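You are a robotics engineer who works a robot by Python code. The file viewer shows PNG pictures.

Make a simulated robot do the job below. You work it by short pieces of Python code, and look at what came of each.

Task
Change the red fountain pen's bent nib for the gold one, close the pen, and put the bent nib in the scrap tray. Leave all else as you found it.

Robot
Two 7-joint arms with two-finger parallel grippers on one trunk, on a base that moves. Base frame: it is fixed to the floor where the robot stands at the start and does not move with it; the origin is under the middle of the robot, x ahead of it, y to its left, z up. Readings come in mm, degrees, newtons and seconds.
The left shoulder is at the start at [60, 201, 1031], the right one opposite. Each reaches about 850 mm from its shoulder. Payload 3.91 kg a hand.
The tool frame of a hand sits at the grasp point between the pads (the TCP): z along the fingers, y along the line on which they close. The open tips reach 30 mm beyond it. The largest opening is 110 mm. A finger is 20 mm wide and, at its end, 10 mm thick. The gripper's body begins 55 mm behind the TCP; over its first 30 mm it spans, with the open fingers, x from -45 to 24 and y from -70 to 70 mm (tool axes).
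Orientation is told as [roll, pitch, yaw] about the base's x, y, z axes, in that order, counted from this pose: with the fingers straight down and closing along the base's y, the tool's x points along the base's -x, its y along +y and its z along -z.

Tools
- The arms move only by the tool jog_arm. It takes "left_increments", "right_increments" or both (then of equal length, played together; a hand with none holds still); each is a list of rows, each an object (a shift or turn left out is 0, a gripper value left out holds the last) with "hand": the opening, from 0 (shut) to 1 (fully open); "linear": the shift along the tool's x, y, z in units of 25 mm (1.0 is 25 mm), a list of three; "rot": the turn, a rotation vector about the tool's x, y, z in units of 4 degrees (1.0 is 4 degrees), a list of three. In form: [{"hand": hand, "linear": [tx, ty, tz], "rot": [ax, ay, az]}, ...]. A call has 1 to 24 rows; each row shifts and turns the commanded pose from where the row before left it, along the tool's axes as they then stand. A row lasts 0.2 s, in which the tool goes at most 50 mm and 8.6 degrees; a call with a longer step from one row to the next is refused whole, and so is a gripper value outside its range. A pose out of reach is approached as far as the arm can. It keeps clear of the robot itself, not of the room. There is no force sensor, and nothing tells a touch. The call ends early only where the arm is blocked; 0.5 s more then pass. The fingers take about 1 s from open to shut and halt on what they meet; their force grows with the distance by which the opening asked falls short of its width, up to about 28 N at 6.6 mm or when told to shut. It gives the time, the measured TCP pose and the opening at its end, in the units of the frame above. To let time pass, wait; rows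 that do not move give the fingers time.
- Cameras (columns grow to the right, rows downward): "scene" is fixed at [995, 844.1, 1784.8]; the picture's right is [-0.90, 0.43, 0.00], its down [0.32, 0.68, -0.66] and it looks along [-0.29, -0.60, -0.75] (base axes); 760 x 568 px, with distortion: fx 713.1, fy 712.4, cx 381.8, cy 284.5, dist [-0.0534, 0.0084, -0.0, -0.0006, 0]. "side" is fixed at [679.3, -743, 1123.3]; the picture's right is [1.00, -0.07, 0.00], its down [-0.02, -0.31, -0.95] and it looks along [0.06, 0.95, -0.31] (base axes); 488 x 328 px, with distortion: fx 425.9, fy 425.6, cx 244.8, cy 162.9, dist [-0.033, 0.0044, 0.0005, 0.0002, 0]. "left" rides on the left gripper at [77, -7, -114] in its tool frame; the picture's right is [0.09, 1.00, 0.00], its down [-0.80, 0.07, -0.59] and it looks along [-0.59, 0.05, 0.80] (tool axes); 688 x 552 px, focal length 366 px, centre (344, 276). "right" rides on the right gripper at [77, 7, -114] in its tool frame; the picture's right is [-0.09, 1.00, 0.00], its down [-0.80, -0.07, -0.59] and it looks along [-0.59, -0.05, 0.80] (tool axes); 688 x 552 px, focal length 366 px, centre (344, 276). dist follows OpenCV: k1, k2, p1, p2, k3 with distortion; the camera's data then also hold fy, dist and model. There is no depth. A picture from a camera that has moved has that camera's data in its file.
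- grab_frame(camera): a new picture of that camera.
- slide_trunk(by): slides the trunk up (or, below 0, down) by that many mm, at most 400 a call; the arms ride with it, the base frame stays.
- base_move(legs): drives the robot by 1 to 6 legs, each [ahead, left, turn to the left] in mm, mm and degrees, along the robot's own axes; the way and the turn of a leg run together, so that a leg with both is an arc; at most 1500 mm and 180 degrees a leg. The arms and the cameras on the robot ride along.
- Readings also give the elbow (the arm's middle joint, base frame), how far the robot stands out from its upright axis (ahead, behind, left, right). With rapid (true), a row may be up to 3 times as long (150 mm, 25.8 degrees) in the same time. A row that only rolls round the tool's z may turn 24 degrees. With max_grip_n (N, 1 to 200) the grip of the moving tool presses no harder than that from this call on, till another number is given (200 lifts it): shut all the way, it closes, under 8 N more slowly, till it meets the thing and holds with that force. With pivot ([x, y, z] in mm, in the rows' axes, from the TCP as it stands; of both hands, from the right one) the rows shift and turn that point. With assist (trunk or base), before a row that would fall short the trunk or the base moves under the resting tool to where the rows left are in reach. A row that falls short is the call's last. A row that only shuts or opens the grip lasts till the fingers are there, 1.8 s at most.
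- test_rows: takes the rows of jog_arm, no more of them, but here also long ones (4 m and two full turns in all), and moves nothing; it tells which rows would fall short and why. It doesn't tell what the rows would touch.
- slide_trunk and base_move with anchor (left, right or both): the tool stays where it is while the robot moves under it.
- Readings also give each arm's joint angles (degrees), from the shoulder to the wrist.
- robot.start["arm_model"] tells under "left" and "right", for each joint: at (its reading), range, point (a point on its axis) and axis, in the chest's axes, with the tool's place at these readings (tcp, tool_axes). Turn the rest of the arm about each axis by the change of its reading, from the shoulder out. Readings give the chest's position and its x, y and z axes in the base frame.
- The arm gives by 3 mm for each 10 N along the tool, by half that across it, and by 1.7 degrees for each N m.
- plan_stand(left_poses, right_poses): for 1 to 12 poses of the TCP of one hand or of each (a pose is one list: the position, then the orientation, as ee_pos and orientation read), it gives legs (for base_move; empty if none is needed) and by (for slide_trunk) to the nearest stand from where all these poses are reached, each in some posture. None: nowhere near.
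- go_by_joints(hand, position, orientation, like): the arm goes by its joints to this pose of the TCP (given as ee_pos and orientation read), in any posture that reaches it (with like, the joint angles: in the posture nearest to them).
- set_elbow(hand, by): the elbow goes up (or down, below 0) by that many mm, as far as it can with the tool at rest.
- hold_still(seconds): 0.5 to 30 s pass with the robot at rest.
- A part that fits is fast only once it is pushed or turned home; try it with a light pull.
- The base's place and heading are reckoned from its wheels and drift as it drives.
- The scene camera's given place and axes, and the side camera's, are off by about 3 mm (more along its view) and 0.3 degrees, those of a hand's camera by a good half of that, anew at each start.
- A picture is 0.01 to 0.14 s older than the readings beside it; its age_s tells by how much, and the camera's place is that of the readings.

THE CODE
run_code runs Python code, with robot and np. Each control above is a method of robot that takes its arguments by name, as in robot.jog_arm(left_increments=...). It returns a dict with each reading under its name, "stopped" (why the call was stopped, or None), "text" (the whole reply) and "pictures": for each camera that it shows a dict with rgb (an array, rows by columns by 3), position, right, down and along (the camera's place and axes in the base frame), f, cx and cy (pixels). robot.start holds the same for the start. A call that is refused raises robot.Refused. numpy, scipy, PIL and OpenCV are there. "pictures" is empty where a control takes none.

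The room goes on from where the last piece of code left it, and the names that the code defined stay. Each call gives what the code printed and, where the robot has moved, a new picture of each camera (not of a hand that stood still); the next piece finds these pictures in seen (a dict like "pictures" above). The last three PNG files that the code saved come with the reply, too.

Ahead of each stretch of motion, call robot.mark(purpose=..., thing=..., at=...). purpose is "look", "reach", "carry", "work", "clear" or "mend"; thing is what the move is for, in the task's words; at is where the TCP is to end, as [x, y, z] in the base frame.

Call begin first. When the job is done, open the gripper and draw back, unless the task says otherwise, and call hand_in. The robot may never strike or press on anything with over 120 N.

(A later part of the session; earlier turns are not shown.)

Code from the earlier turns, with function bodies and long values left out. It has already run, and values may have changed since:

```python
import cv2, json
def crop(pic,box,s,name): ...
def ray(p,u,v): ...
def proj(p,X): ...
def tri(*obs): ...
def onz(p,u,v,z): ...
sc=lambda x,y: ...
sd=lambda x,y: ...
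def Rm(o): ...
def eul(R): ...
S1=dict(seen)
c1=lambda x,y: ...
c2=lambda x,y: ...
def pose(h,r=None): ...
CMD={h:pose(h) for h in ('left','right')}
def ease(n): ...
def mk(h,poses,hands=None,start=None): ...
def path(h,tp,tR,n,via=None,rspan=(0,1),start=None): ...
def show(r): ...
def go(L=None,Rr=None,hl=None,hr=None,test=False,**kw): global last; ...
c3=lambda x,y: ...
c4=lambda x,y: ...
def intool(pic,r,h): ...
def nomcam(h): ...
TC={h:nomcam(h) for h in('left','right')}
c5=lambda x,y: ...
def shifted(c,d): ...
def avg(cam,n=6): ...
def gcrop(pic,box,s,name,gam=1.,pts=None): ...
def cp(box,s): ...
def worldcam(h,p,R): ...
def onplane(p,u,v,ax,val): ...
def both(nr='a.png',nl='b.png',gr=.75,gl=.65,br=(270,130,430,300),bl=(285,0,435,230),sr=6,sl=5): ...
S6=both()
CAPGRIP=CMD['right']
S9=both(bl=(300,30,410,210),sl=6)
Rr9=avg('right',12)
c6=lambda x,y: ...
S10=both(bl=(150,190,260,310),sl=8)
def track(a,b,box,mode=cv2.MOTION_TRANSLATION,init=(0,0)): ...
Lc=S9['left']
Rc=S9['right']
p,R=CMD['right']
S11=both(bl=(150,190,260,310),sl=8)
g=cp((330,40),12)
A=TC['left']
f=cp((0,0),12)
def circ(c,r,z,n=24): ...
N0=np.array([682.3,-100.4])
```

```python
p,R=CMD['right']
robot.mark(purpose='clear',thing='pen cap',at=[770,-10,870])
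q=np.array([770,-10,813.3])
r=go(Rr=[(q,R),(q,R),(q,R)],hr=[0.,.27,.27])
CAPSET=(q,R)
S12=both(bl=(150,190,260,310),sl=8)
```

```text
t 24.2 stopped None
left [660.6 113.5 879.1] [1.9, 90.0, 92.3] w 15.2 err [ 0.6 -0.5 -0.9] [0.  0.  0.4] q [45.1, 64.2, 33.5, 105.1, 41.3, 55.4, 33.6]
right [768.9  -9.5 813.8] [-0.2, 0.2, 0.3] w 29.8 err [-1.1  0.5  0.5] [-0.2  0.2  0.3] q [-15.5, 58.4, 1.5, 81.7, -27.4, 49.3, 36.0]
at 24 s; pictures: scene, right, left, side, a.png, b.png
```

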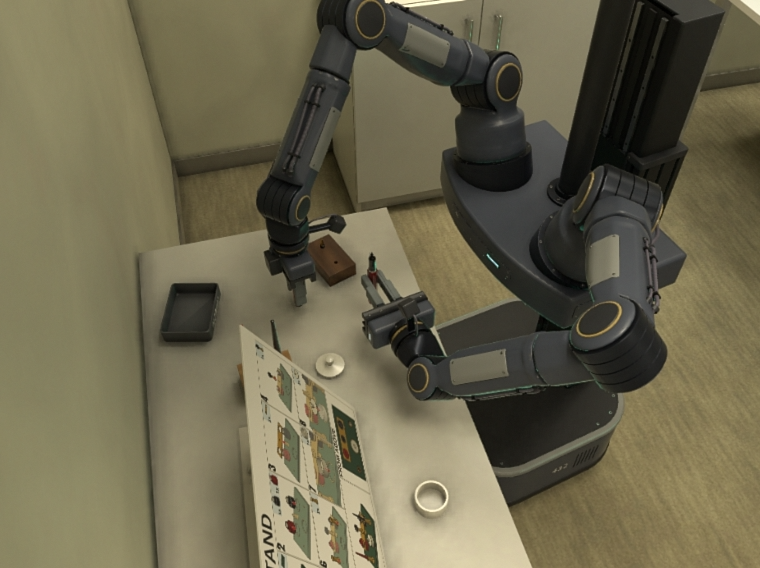

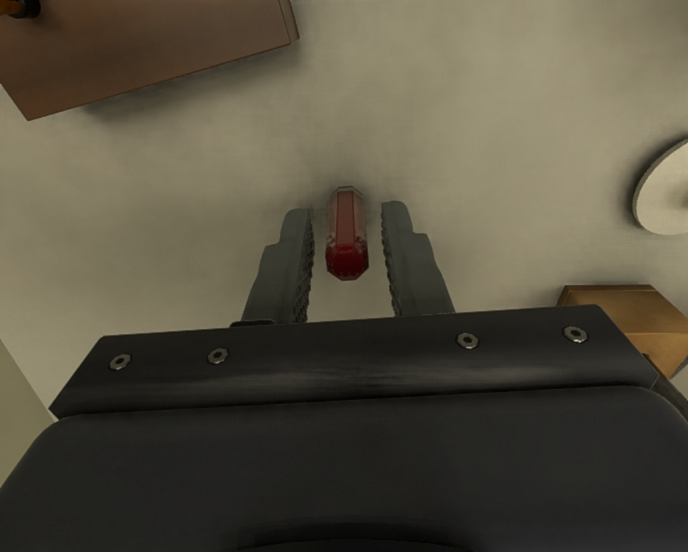

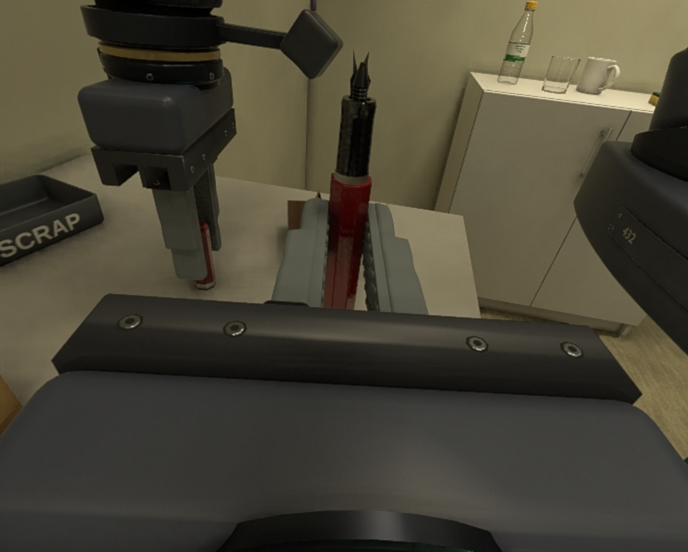

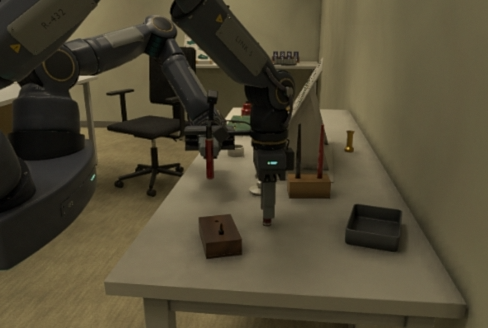

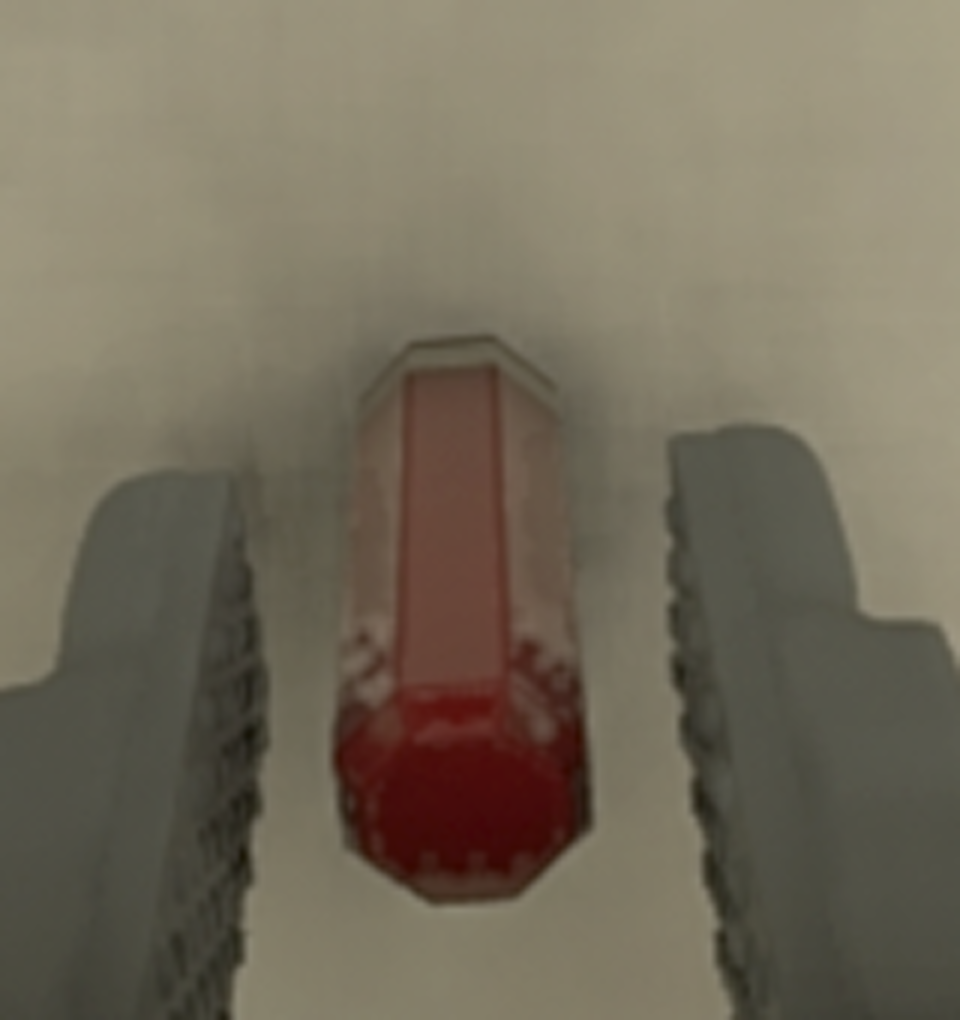

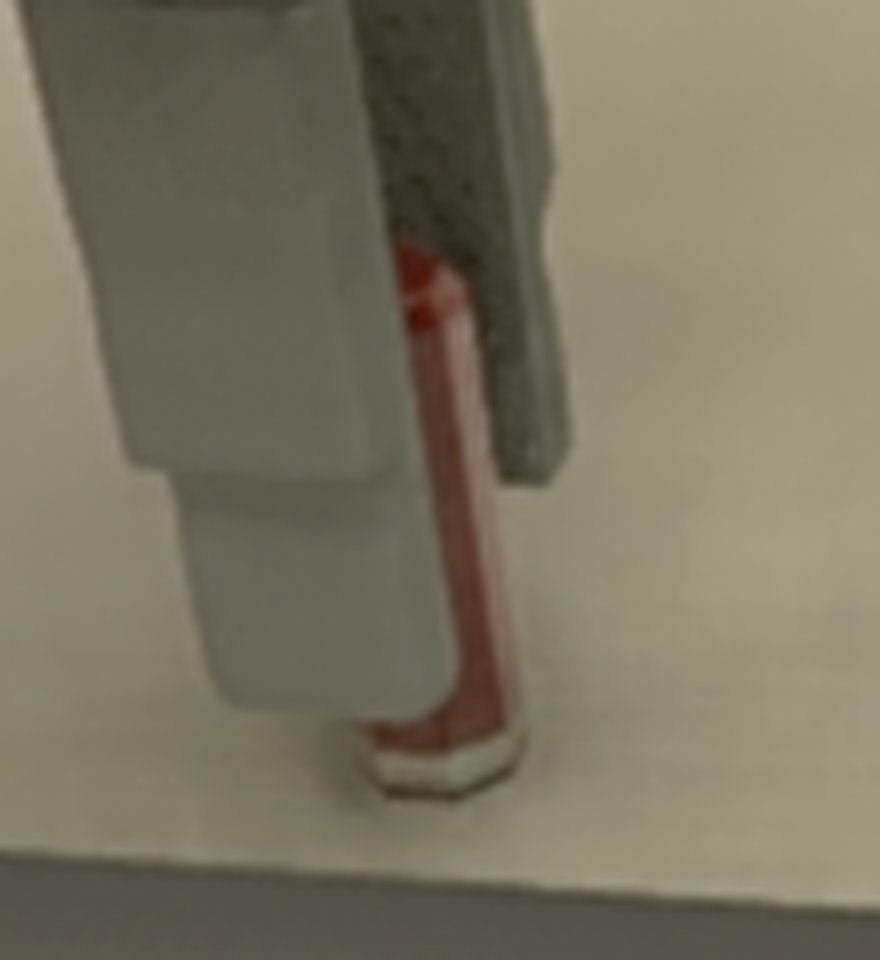

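```python
PX,PY=CAPGRIP[0][:2]
robot.mark(purpose='reach',thing='bent nib',at=[PX,PY,962.5])
r=go(Rr=path('right',[PX,PY,982],None,15,via=[[770,-10,868],[755,3,935],[715,42,988],[675,82,994]]))
S13=both(br=(290,160,410,270),sr=9,bl=(310,0,410,130),sl=9,gr=.6,gl=.55)
```

```text
t 27.6 stopped None
left [660.6 113.7 878.9] [11.4, 89.9, 101.7] w 15.2 err [ 0.6 -0.3 -1.1] [0.1  0.02 0.3 ] q [45.0, 64.2, 33.5, 105.0, 41.3, 55.4, 33.6]
right [659.7  94.  982.4] [-0.2, 0.2, 0.3] w 29.8 err [-3.  -0.4  0.4] [-0.2  0.2  0.3] q [-35.0, 40.9, 6.3, 88.2, -21.1, 66.2, 51.2]
at 28 s; pictures: scene, right, left, side, a.png, b.png
```

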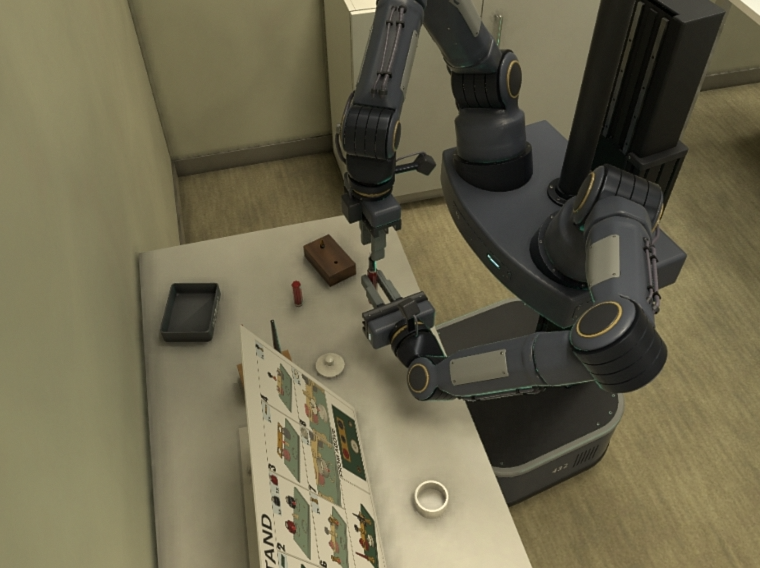

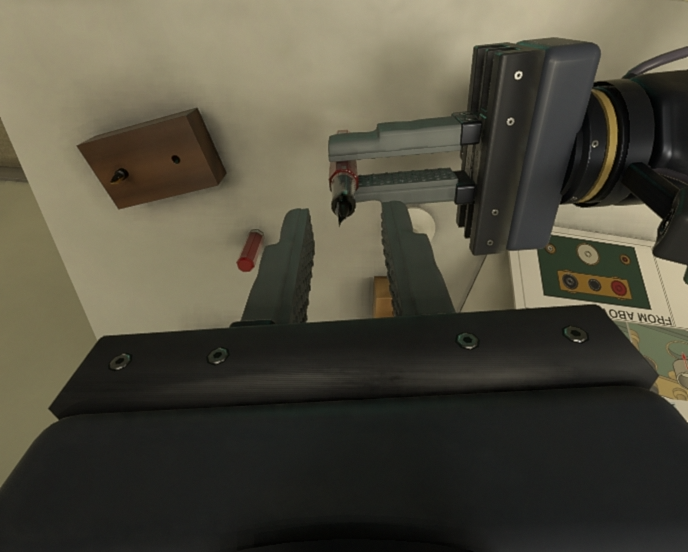

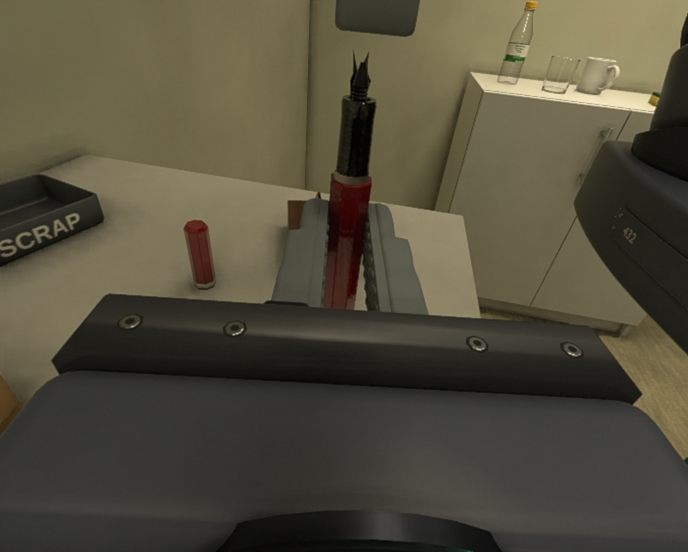

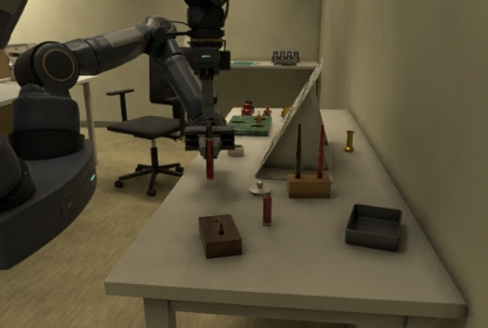

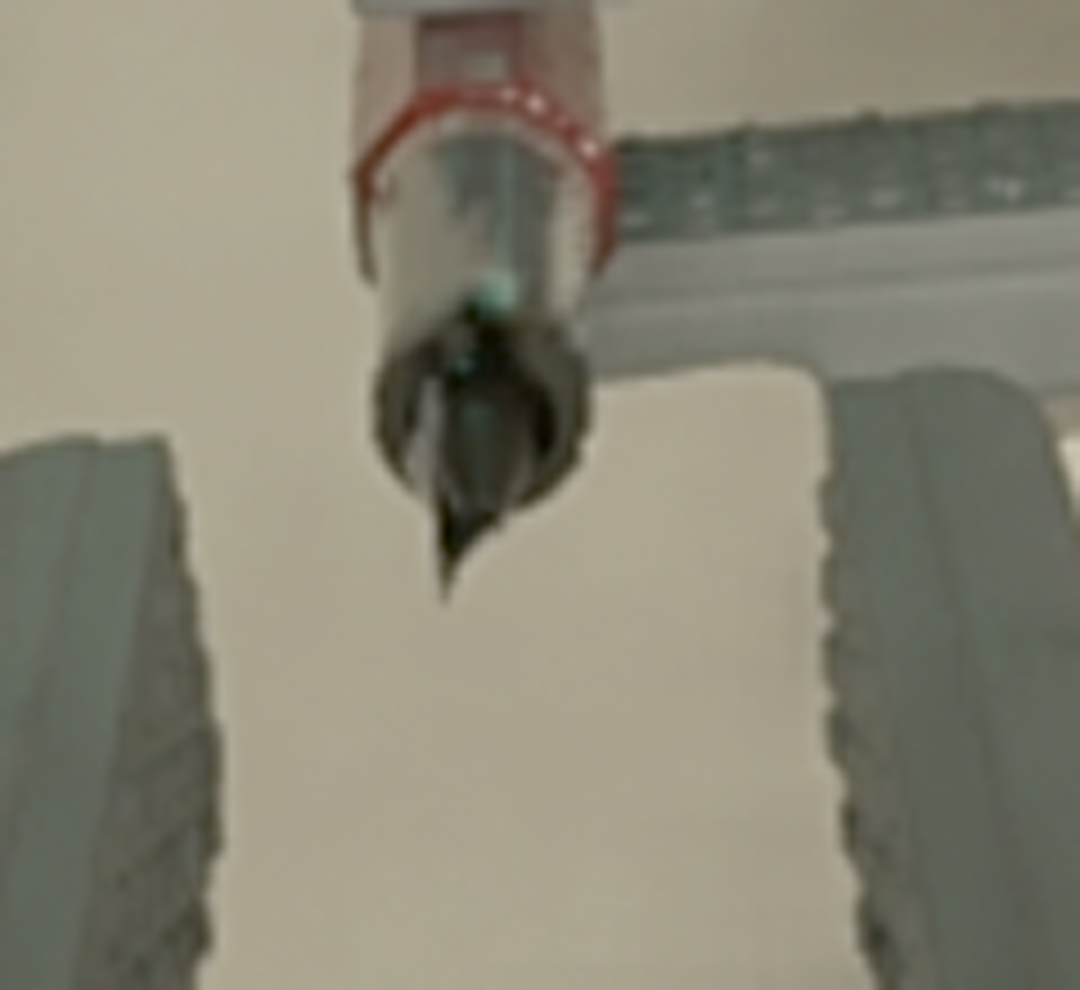

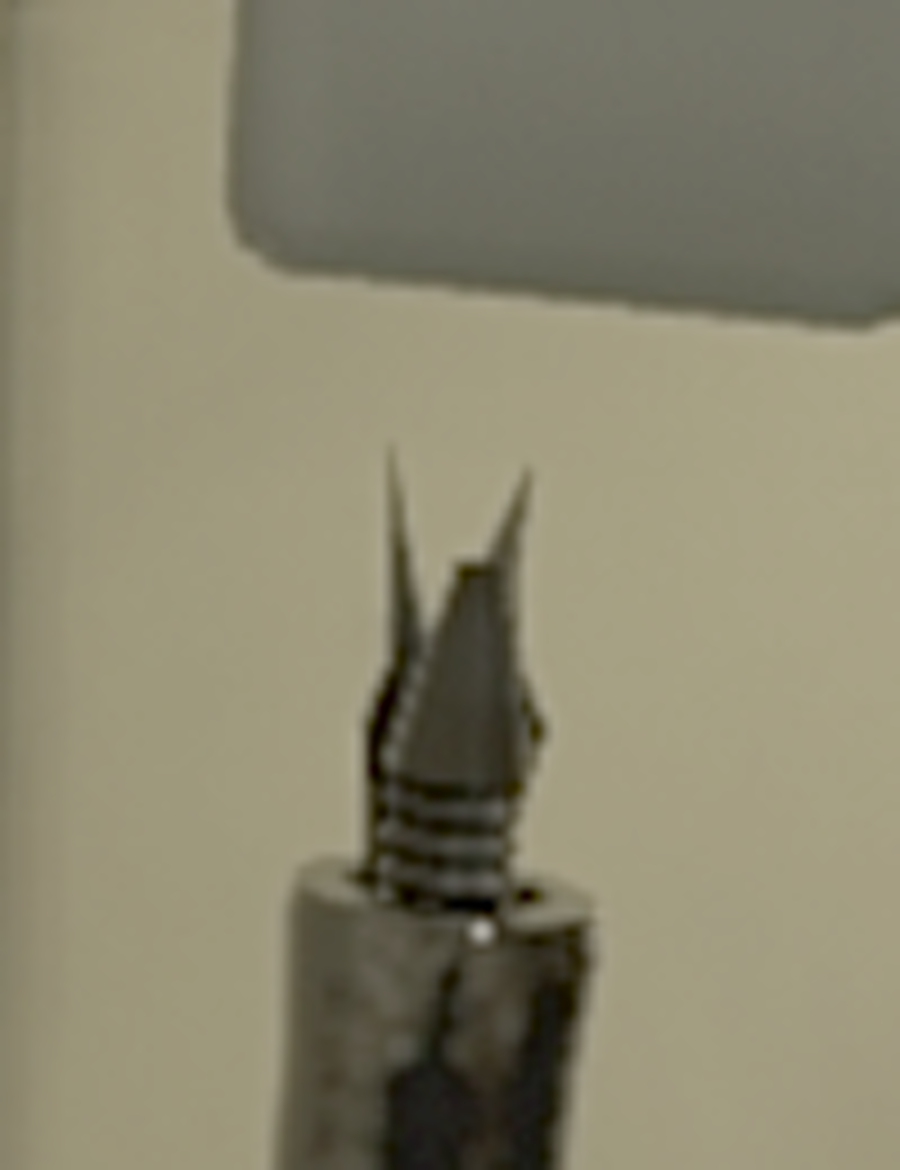

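```python
f=cp((290,160),9);g=cp((310,0),9);A=TC['left'];B=TC['right']
print('tips',onz(B,*f(166,437),30),onz(B,*f(830,382),30))
for z in(48,50,52):print('section top L,R',onz(B,*f(373,415),z),onz(B,*f(592,400),z))
print('barrel',onz(B,*f(353,190),78),onz(B,*f(617,180),78))
print('finger',onz(A,*g(228,190),2),onz(A,*g(560,298),7))
gcrop(S13['left'],(320,0,440,60),8,'a.png',.6)
gcrop(S13['right'],(100,140,195,195),12,'b.png',.45)
gcrop(S13['right'],(322,180,366,234),20,'c.png',.4)
print(S13['right']['position'],S13['left']['position'])
```

```text
tips [  8.9 -14.8  30. ] [ 8.9 16.8 30. ]
section top L,R [ 0.6 -6.3 48. ] [ 0.4  5.4 48. ]
section top L,R [-0.3 -6.5 50. ] [-0.5  5.4 50. ]
section top L,R [-1.3 -6.6 52. ] [-1.5  5.4 52. ]
barrel [ 1.3 -8.3 78. ] [ 0.5  7.7 78. ]
finger [73.8 -8.9  2. ] [71.8  1.3  7. ]
[ 584.2  100.8 1096.3] [665.3 229.9 957.1]
at 28 s; pictures: a.png, b.png, c.png
```

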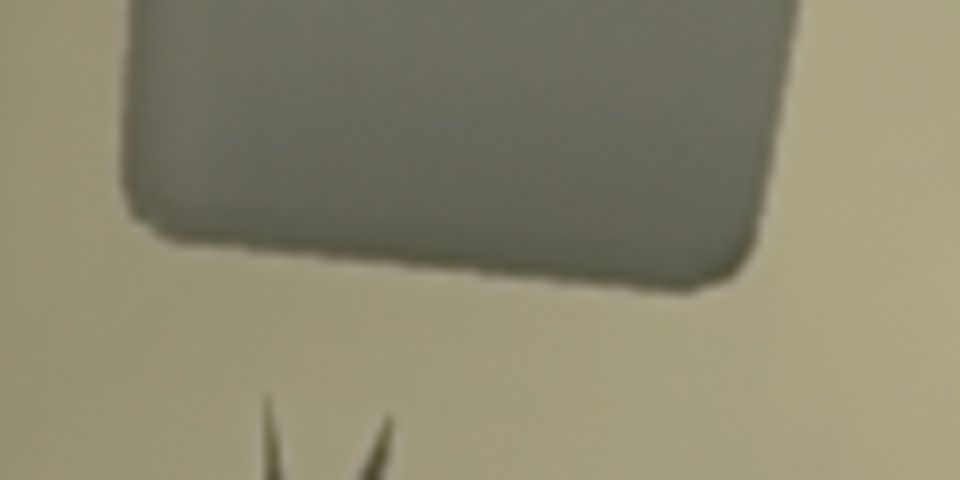

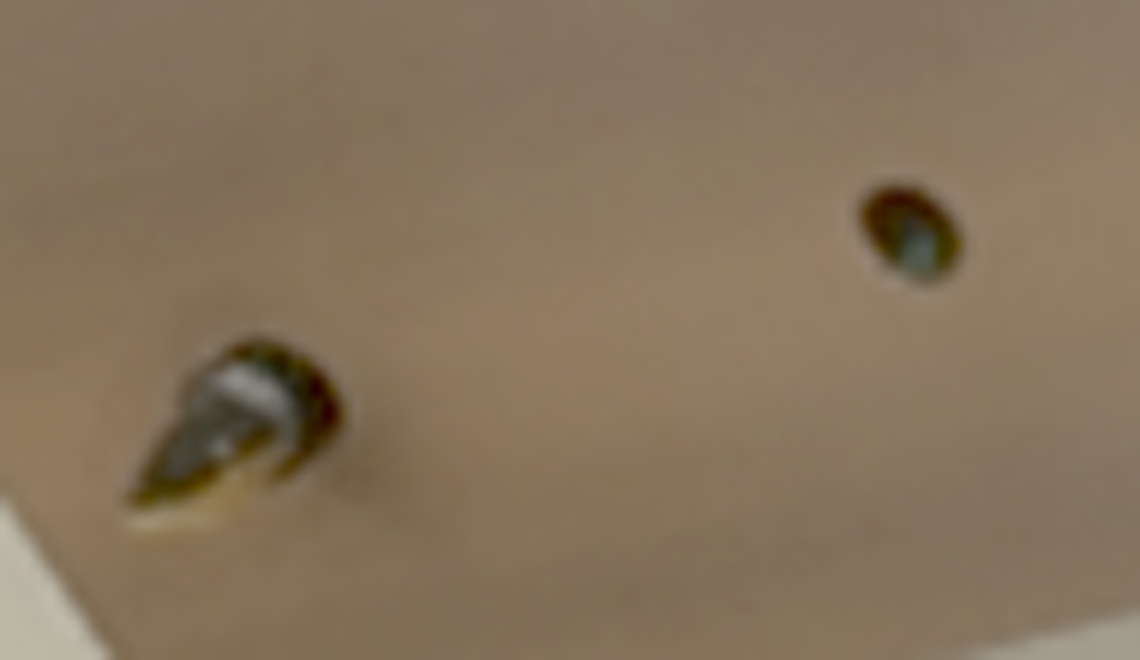

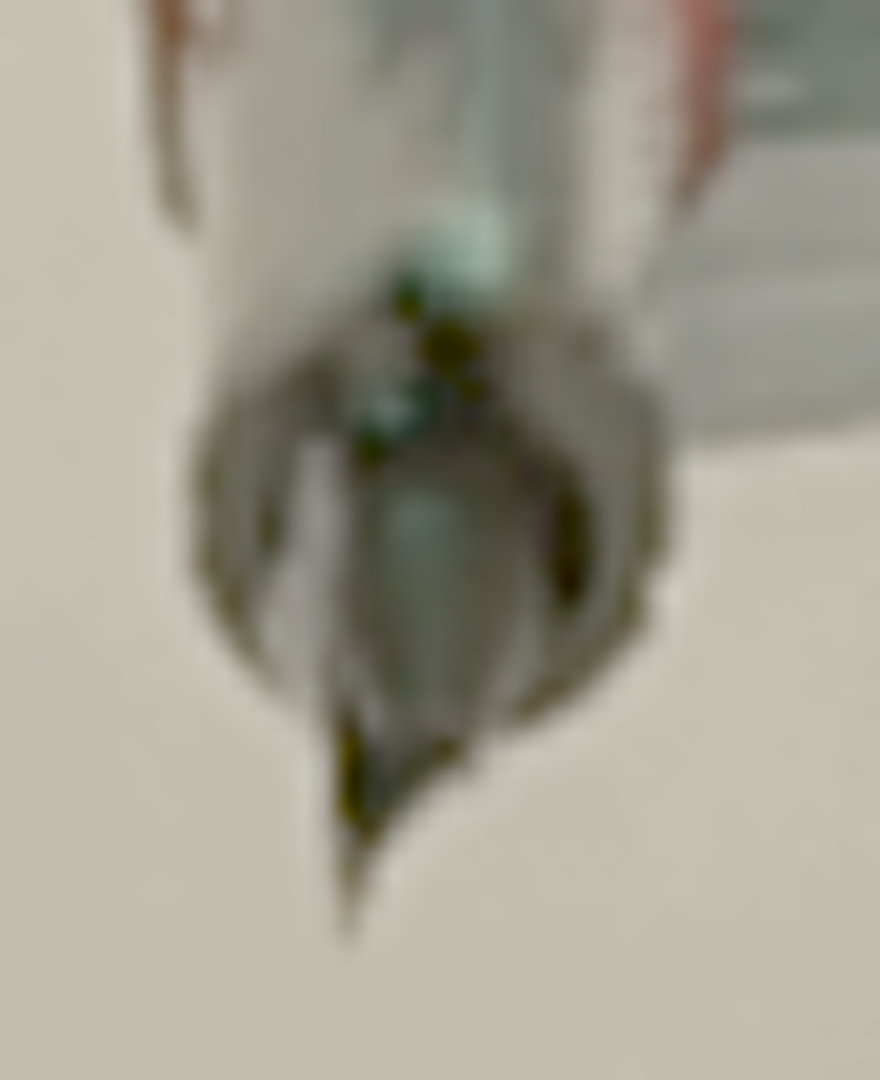

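```python
g=cp((320,0),8);print(onz(A,*g(124,150),2),onz(A,*g(762,210),2))
p,R=CMD['right']
q=p+np.array([0.8,-1.5,-18.8])
robot.mark(purpose='reach',thing='bent nib',at=list(q))
r=go(Rr=path('right',q,None,4),hr=.13)
S14=both(br=(290,160,410,270),sr=9,bl=(310,30,410,150),sl=9,gr=.6,gl=.55)
```

```text
[74.3 -8.9  2. ] [74.5 12.   2. ]
t 28.9 stopped None
left [660.5 113.6 878.9] [6.2, 89.9, 96.6] w 15.2 err [ 0.5 -0.4 -1.1] [0.1  0.01 0.4 ] q [45.0, 64.2, 33.5, 105.0, 41.3, 55.4, 33.6]
right [660.7  92.6 962.8] [0.3, 0.1, 0.1] w 14.0 err [-2.8 -0.3 -0.4] [0.3 0.1 0.1] q [-34.3, 42.0, 5.8, 89.9, -21.6, 62.8, 51.3]
at 29 s; pictures: scene, right, left, side, a.png, b.png
```

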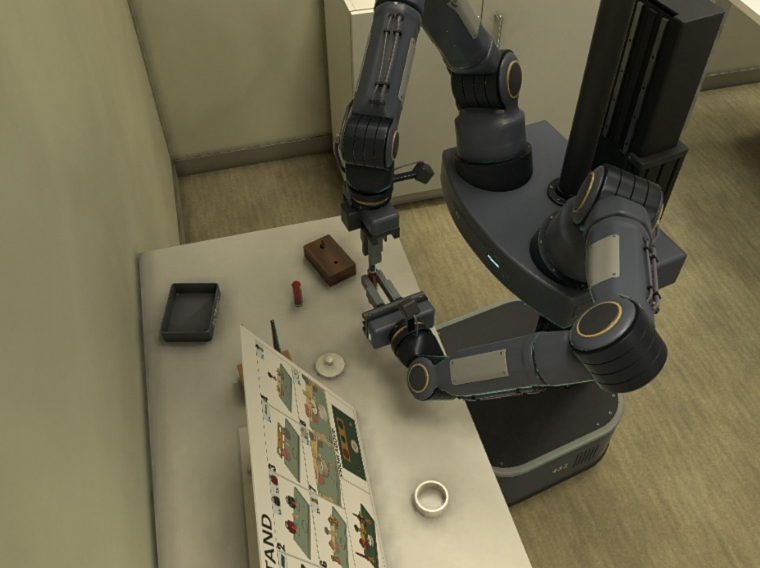

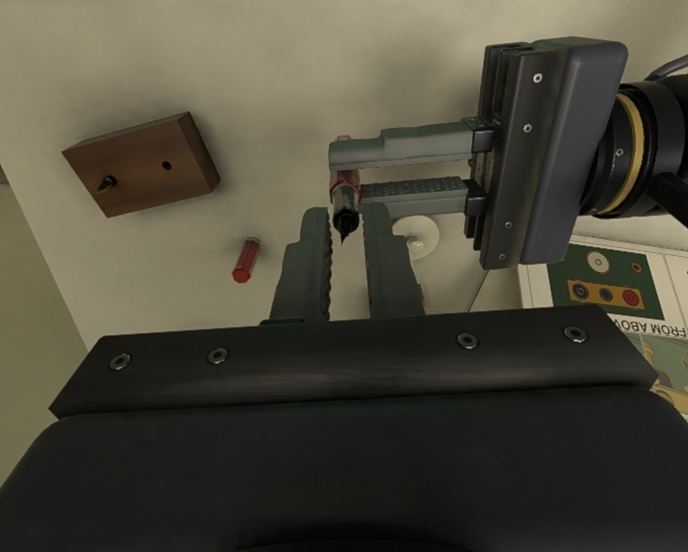

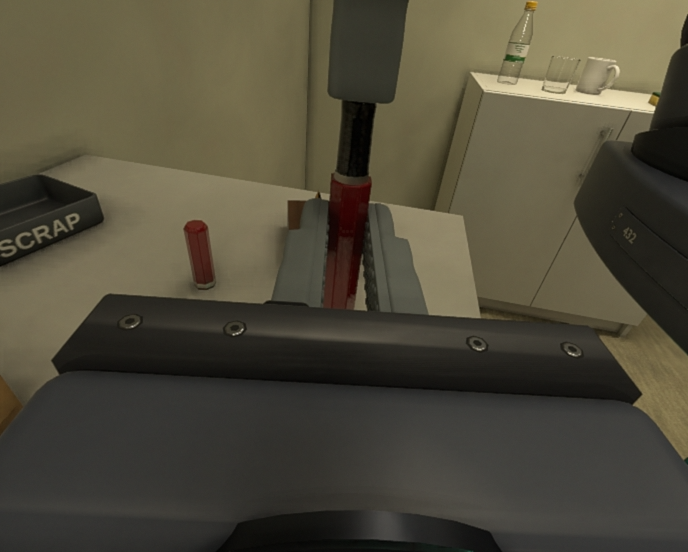

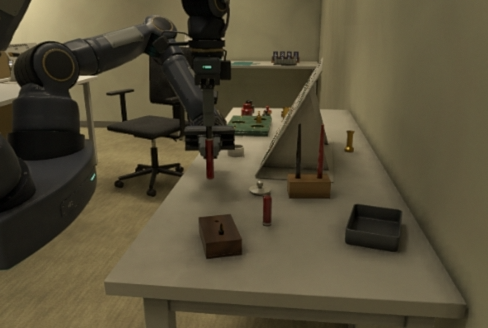

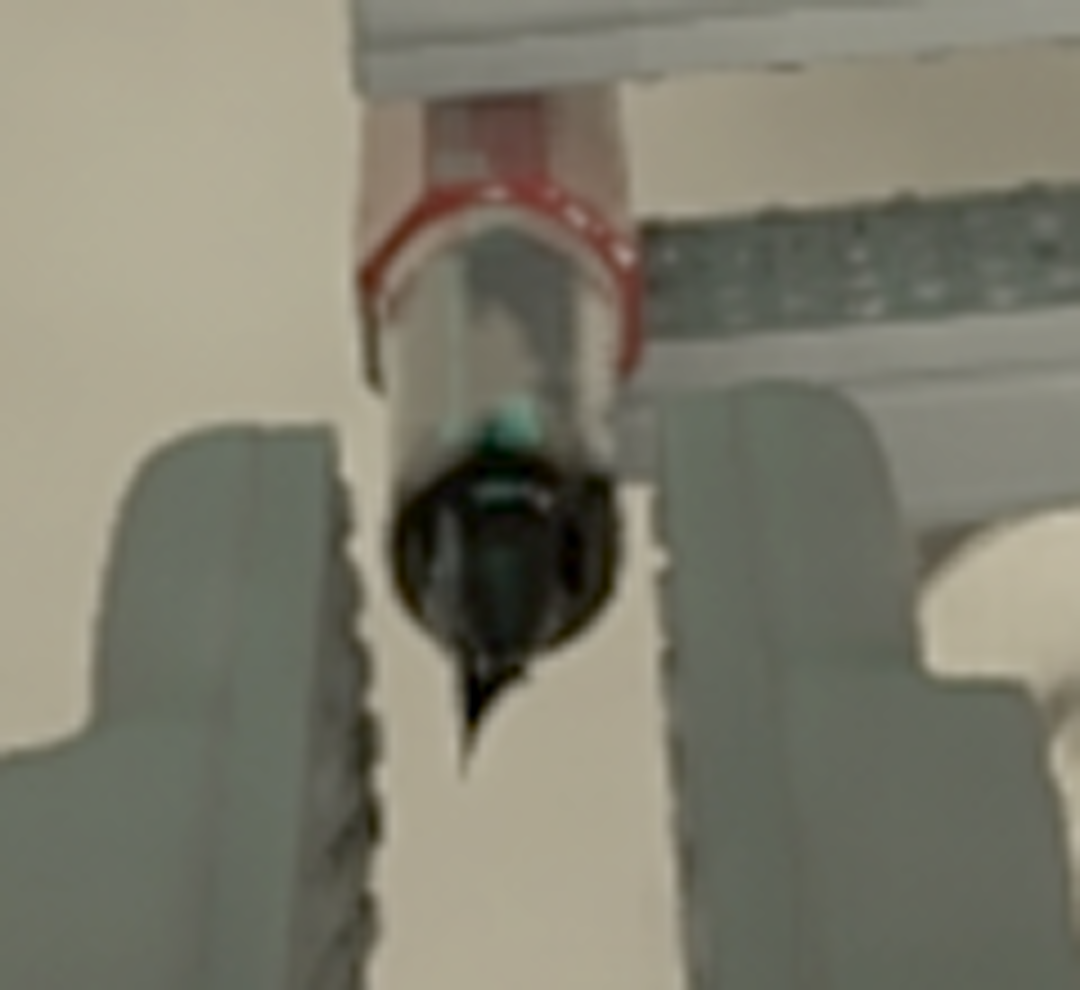

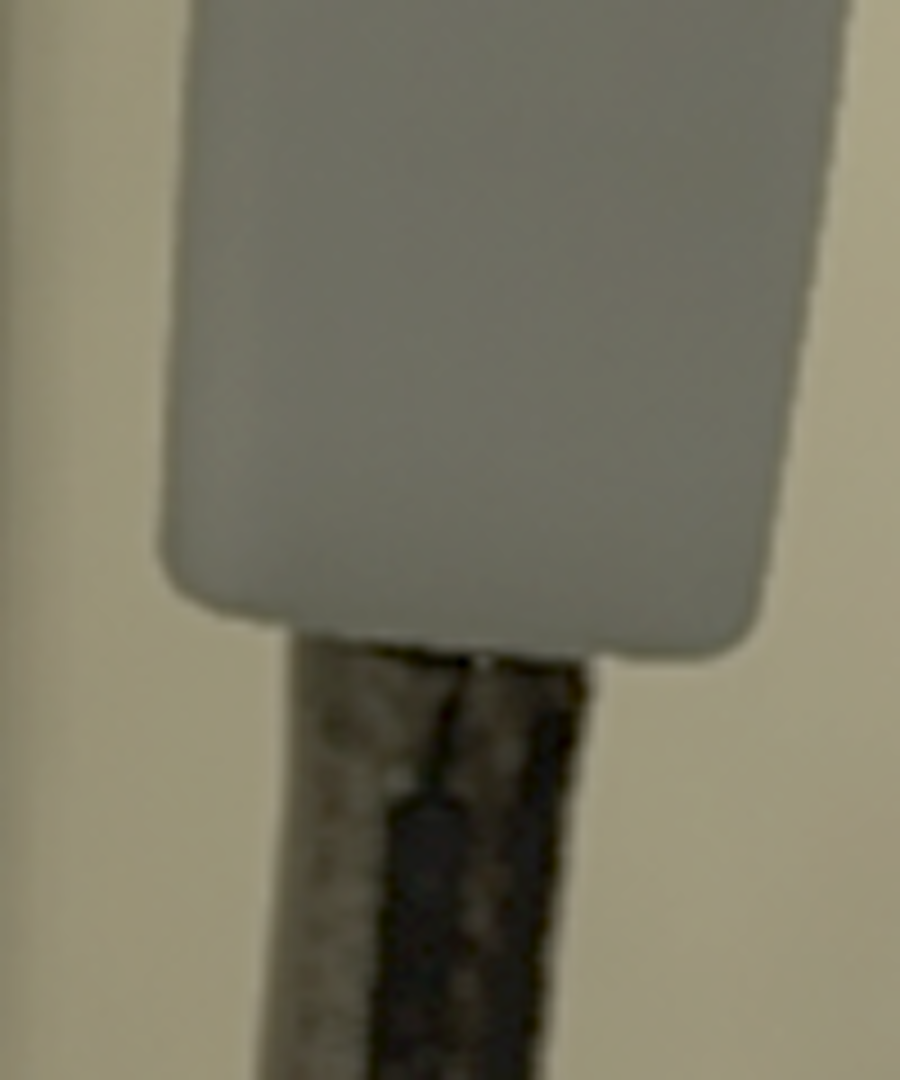

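```python
r=go(Rr=[CMD['right']],hr=[0.])
NIBGRIP=CMD['right']
S15=both(br=(290,160,410,270),sr=9,bl=(310,30,410,150),sl=9,gr=.6,gl=.55)
assert r['right_gripper_width']<9
p,R=CMD['right']
robot.mark(purpose='work',thing='bent nib',at=list(p+[0,0,6]))
r=go(Rr=path('right',p+[0,0,6],None,4))
S16=both('c.png','d.png',br=(290,160,410,270),sr=9,bl=(310,30,410,150),sl=9,gr=.6,gl=.55)
```

```text
t 29.6 stopped None
left [660.4 113.8 878.6] [-9.4, 89.8, 81.1] w 15.2 err [ 0.4 -0.2 -1.4] [ 0.2  -0.03  0.5 ] q [45.1, 64.2, 33.5, 105.0, 41.2, 55.4, 33.6]
right [660.7  92.3 962.8] [0.2, 0.1, 0.1] w 5.3 err [-2.8 -0.6 -0.4] [0.2 0.1 0.1] q [-34.3, 42.0, 5.8, 90.0, -21.6, 62.9, 51.3]
t 30.7 stopped None
left [660.  112.7 883. ] [-175.3, 89.7, -85.1] w 15.2 err [-0.  -1.3  3. ] [-0.3  -0.03  0.2 ] q [45.0, 64.2, 33.8, 105.1, 41.5, 55.7, 33.6]
right [659.9  90.7 966.9] [0.1, 0.3, 0.2] w 5.3 err [-3.6 -2.2 -2.3] [0.1 0.3 0.2] q [-34.3, 41.7, 5.9, 89.5, -21.4, 63.7, 51.0]
at 31 s; pictures: scene, right, left, side, b.png, c.png, d.png
```

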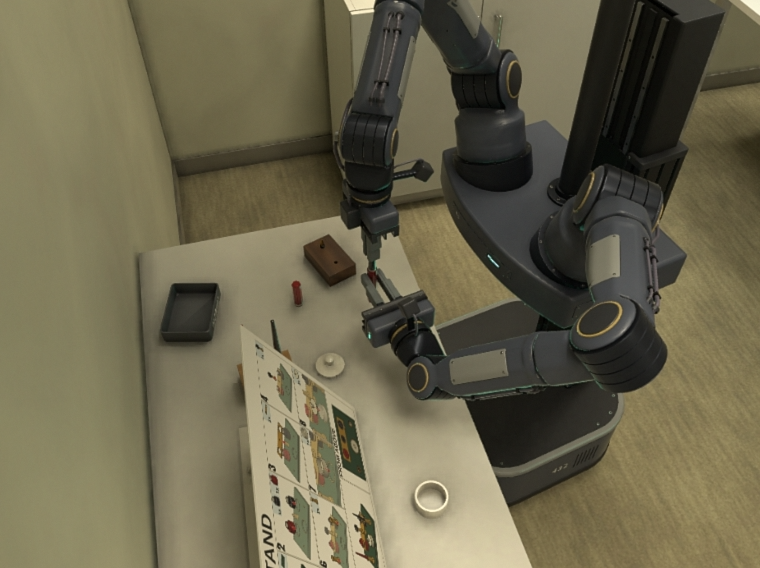

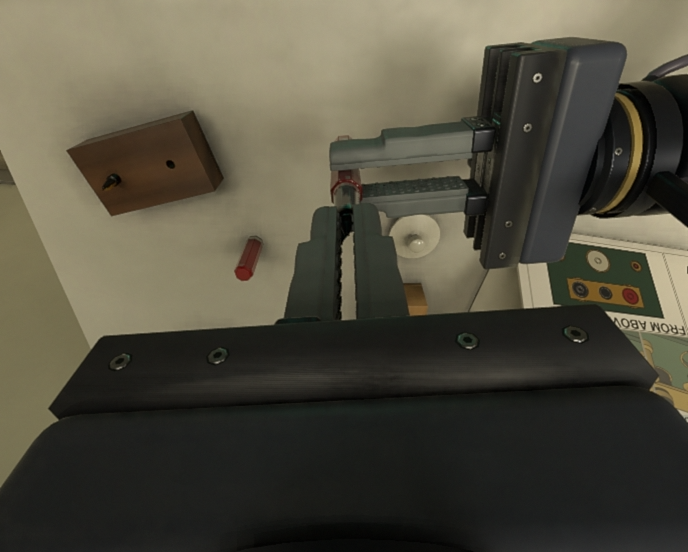

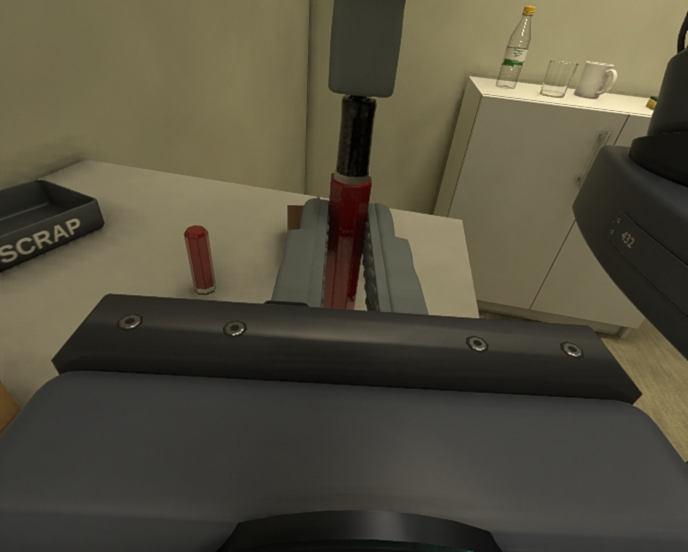

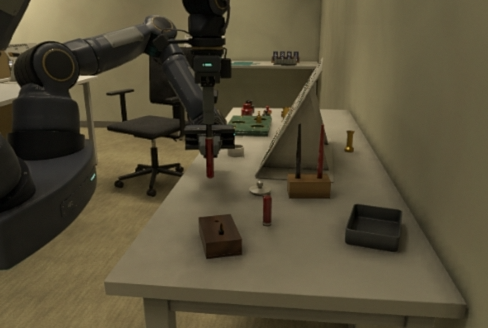

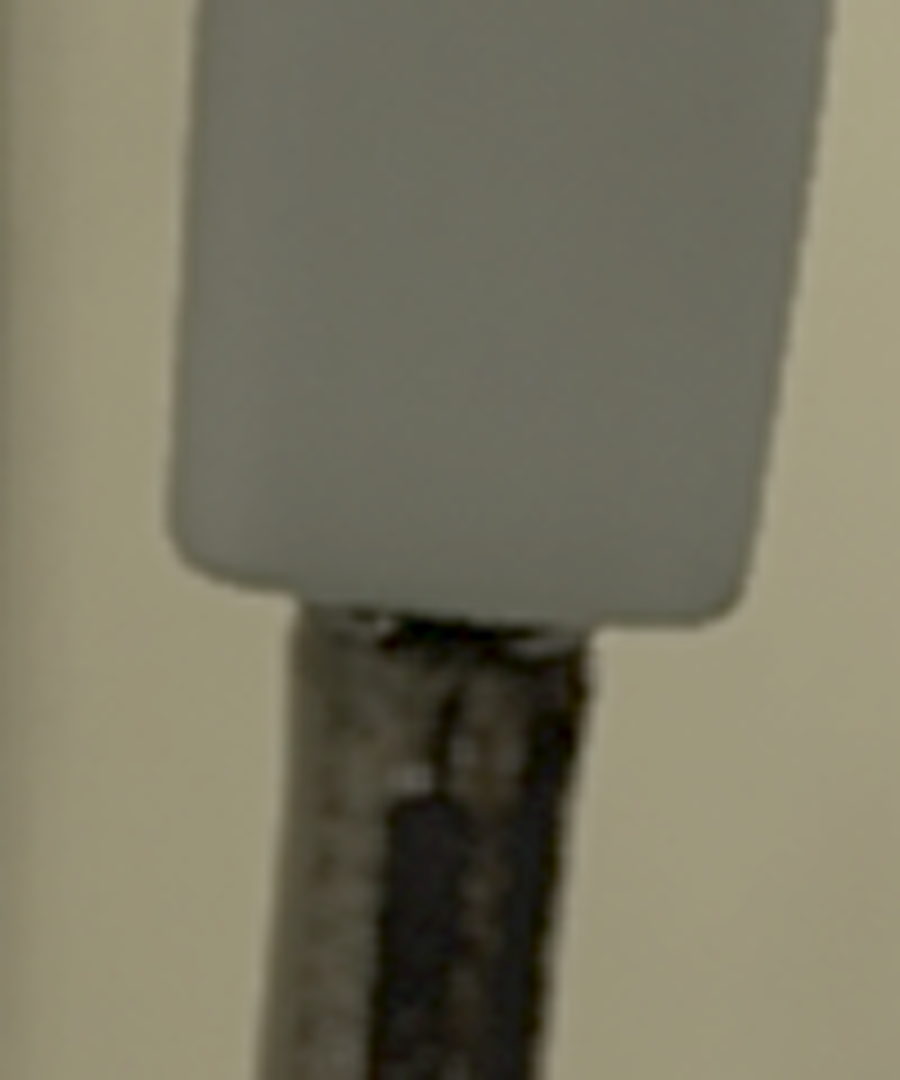

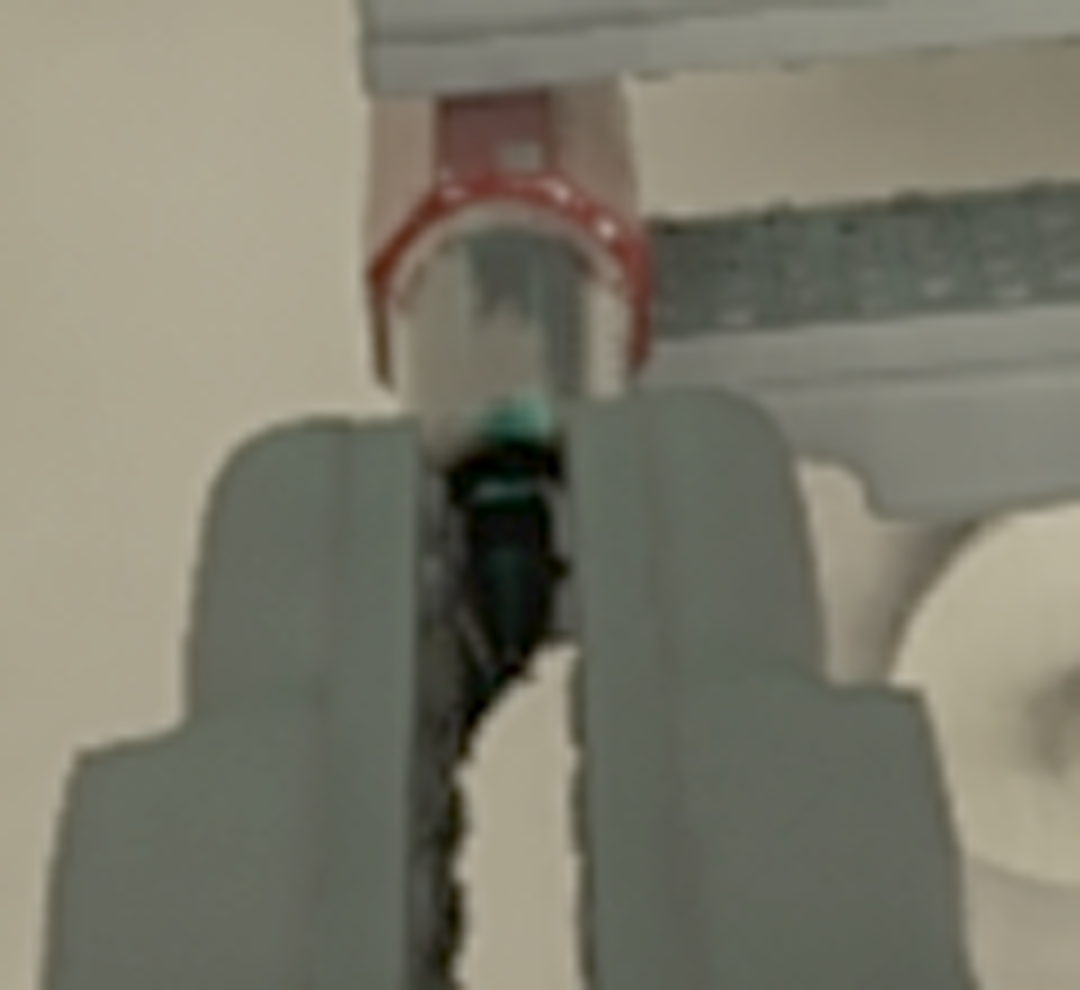

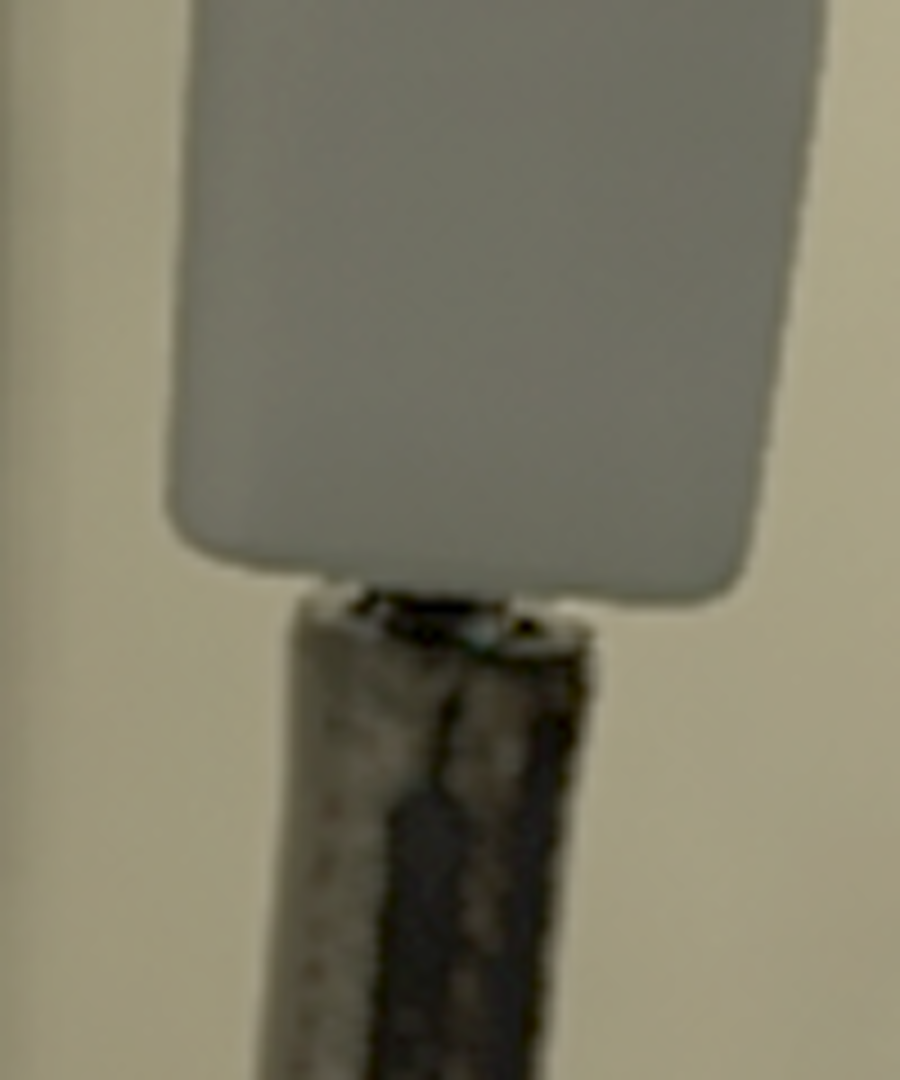

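```python
p,R=CMD['right']
robot.mark(purpose='work',thing='bent nib',at=list(p+[0,0,5]))
r=go(Rr=path('right',p+[0,0,5],None,4))
S17=both('c.png','d.png',br=(290,160,410,270),sr=9,bl=(310,30,410,150),sl=9,gr=.6,gl=.55)
```

```text
t 31.9 stopped None
left [660.9 113.3 884.9] [-175.8, 88.9, -85.8] w 15.2 err [ 0.9 -0.7  4.9] [-1.1  -0.08  0.  ] q [45.1, 64.2, 34.0, 104.9, 41.6, 56.2, 33.8]
right [661.7  92.7 970.6] [0.1, 0.3, 0.2] w 5.3 err [-1.8 -0.2 -3.6] [0.1 0.3 0.2] q [-33.6, 41.7, 7.1, 89.0, -22.0, 64.5, 51.6]
at 32 s; pictures: scene, right, left, side, c.png, d.png
```

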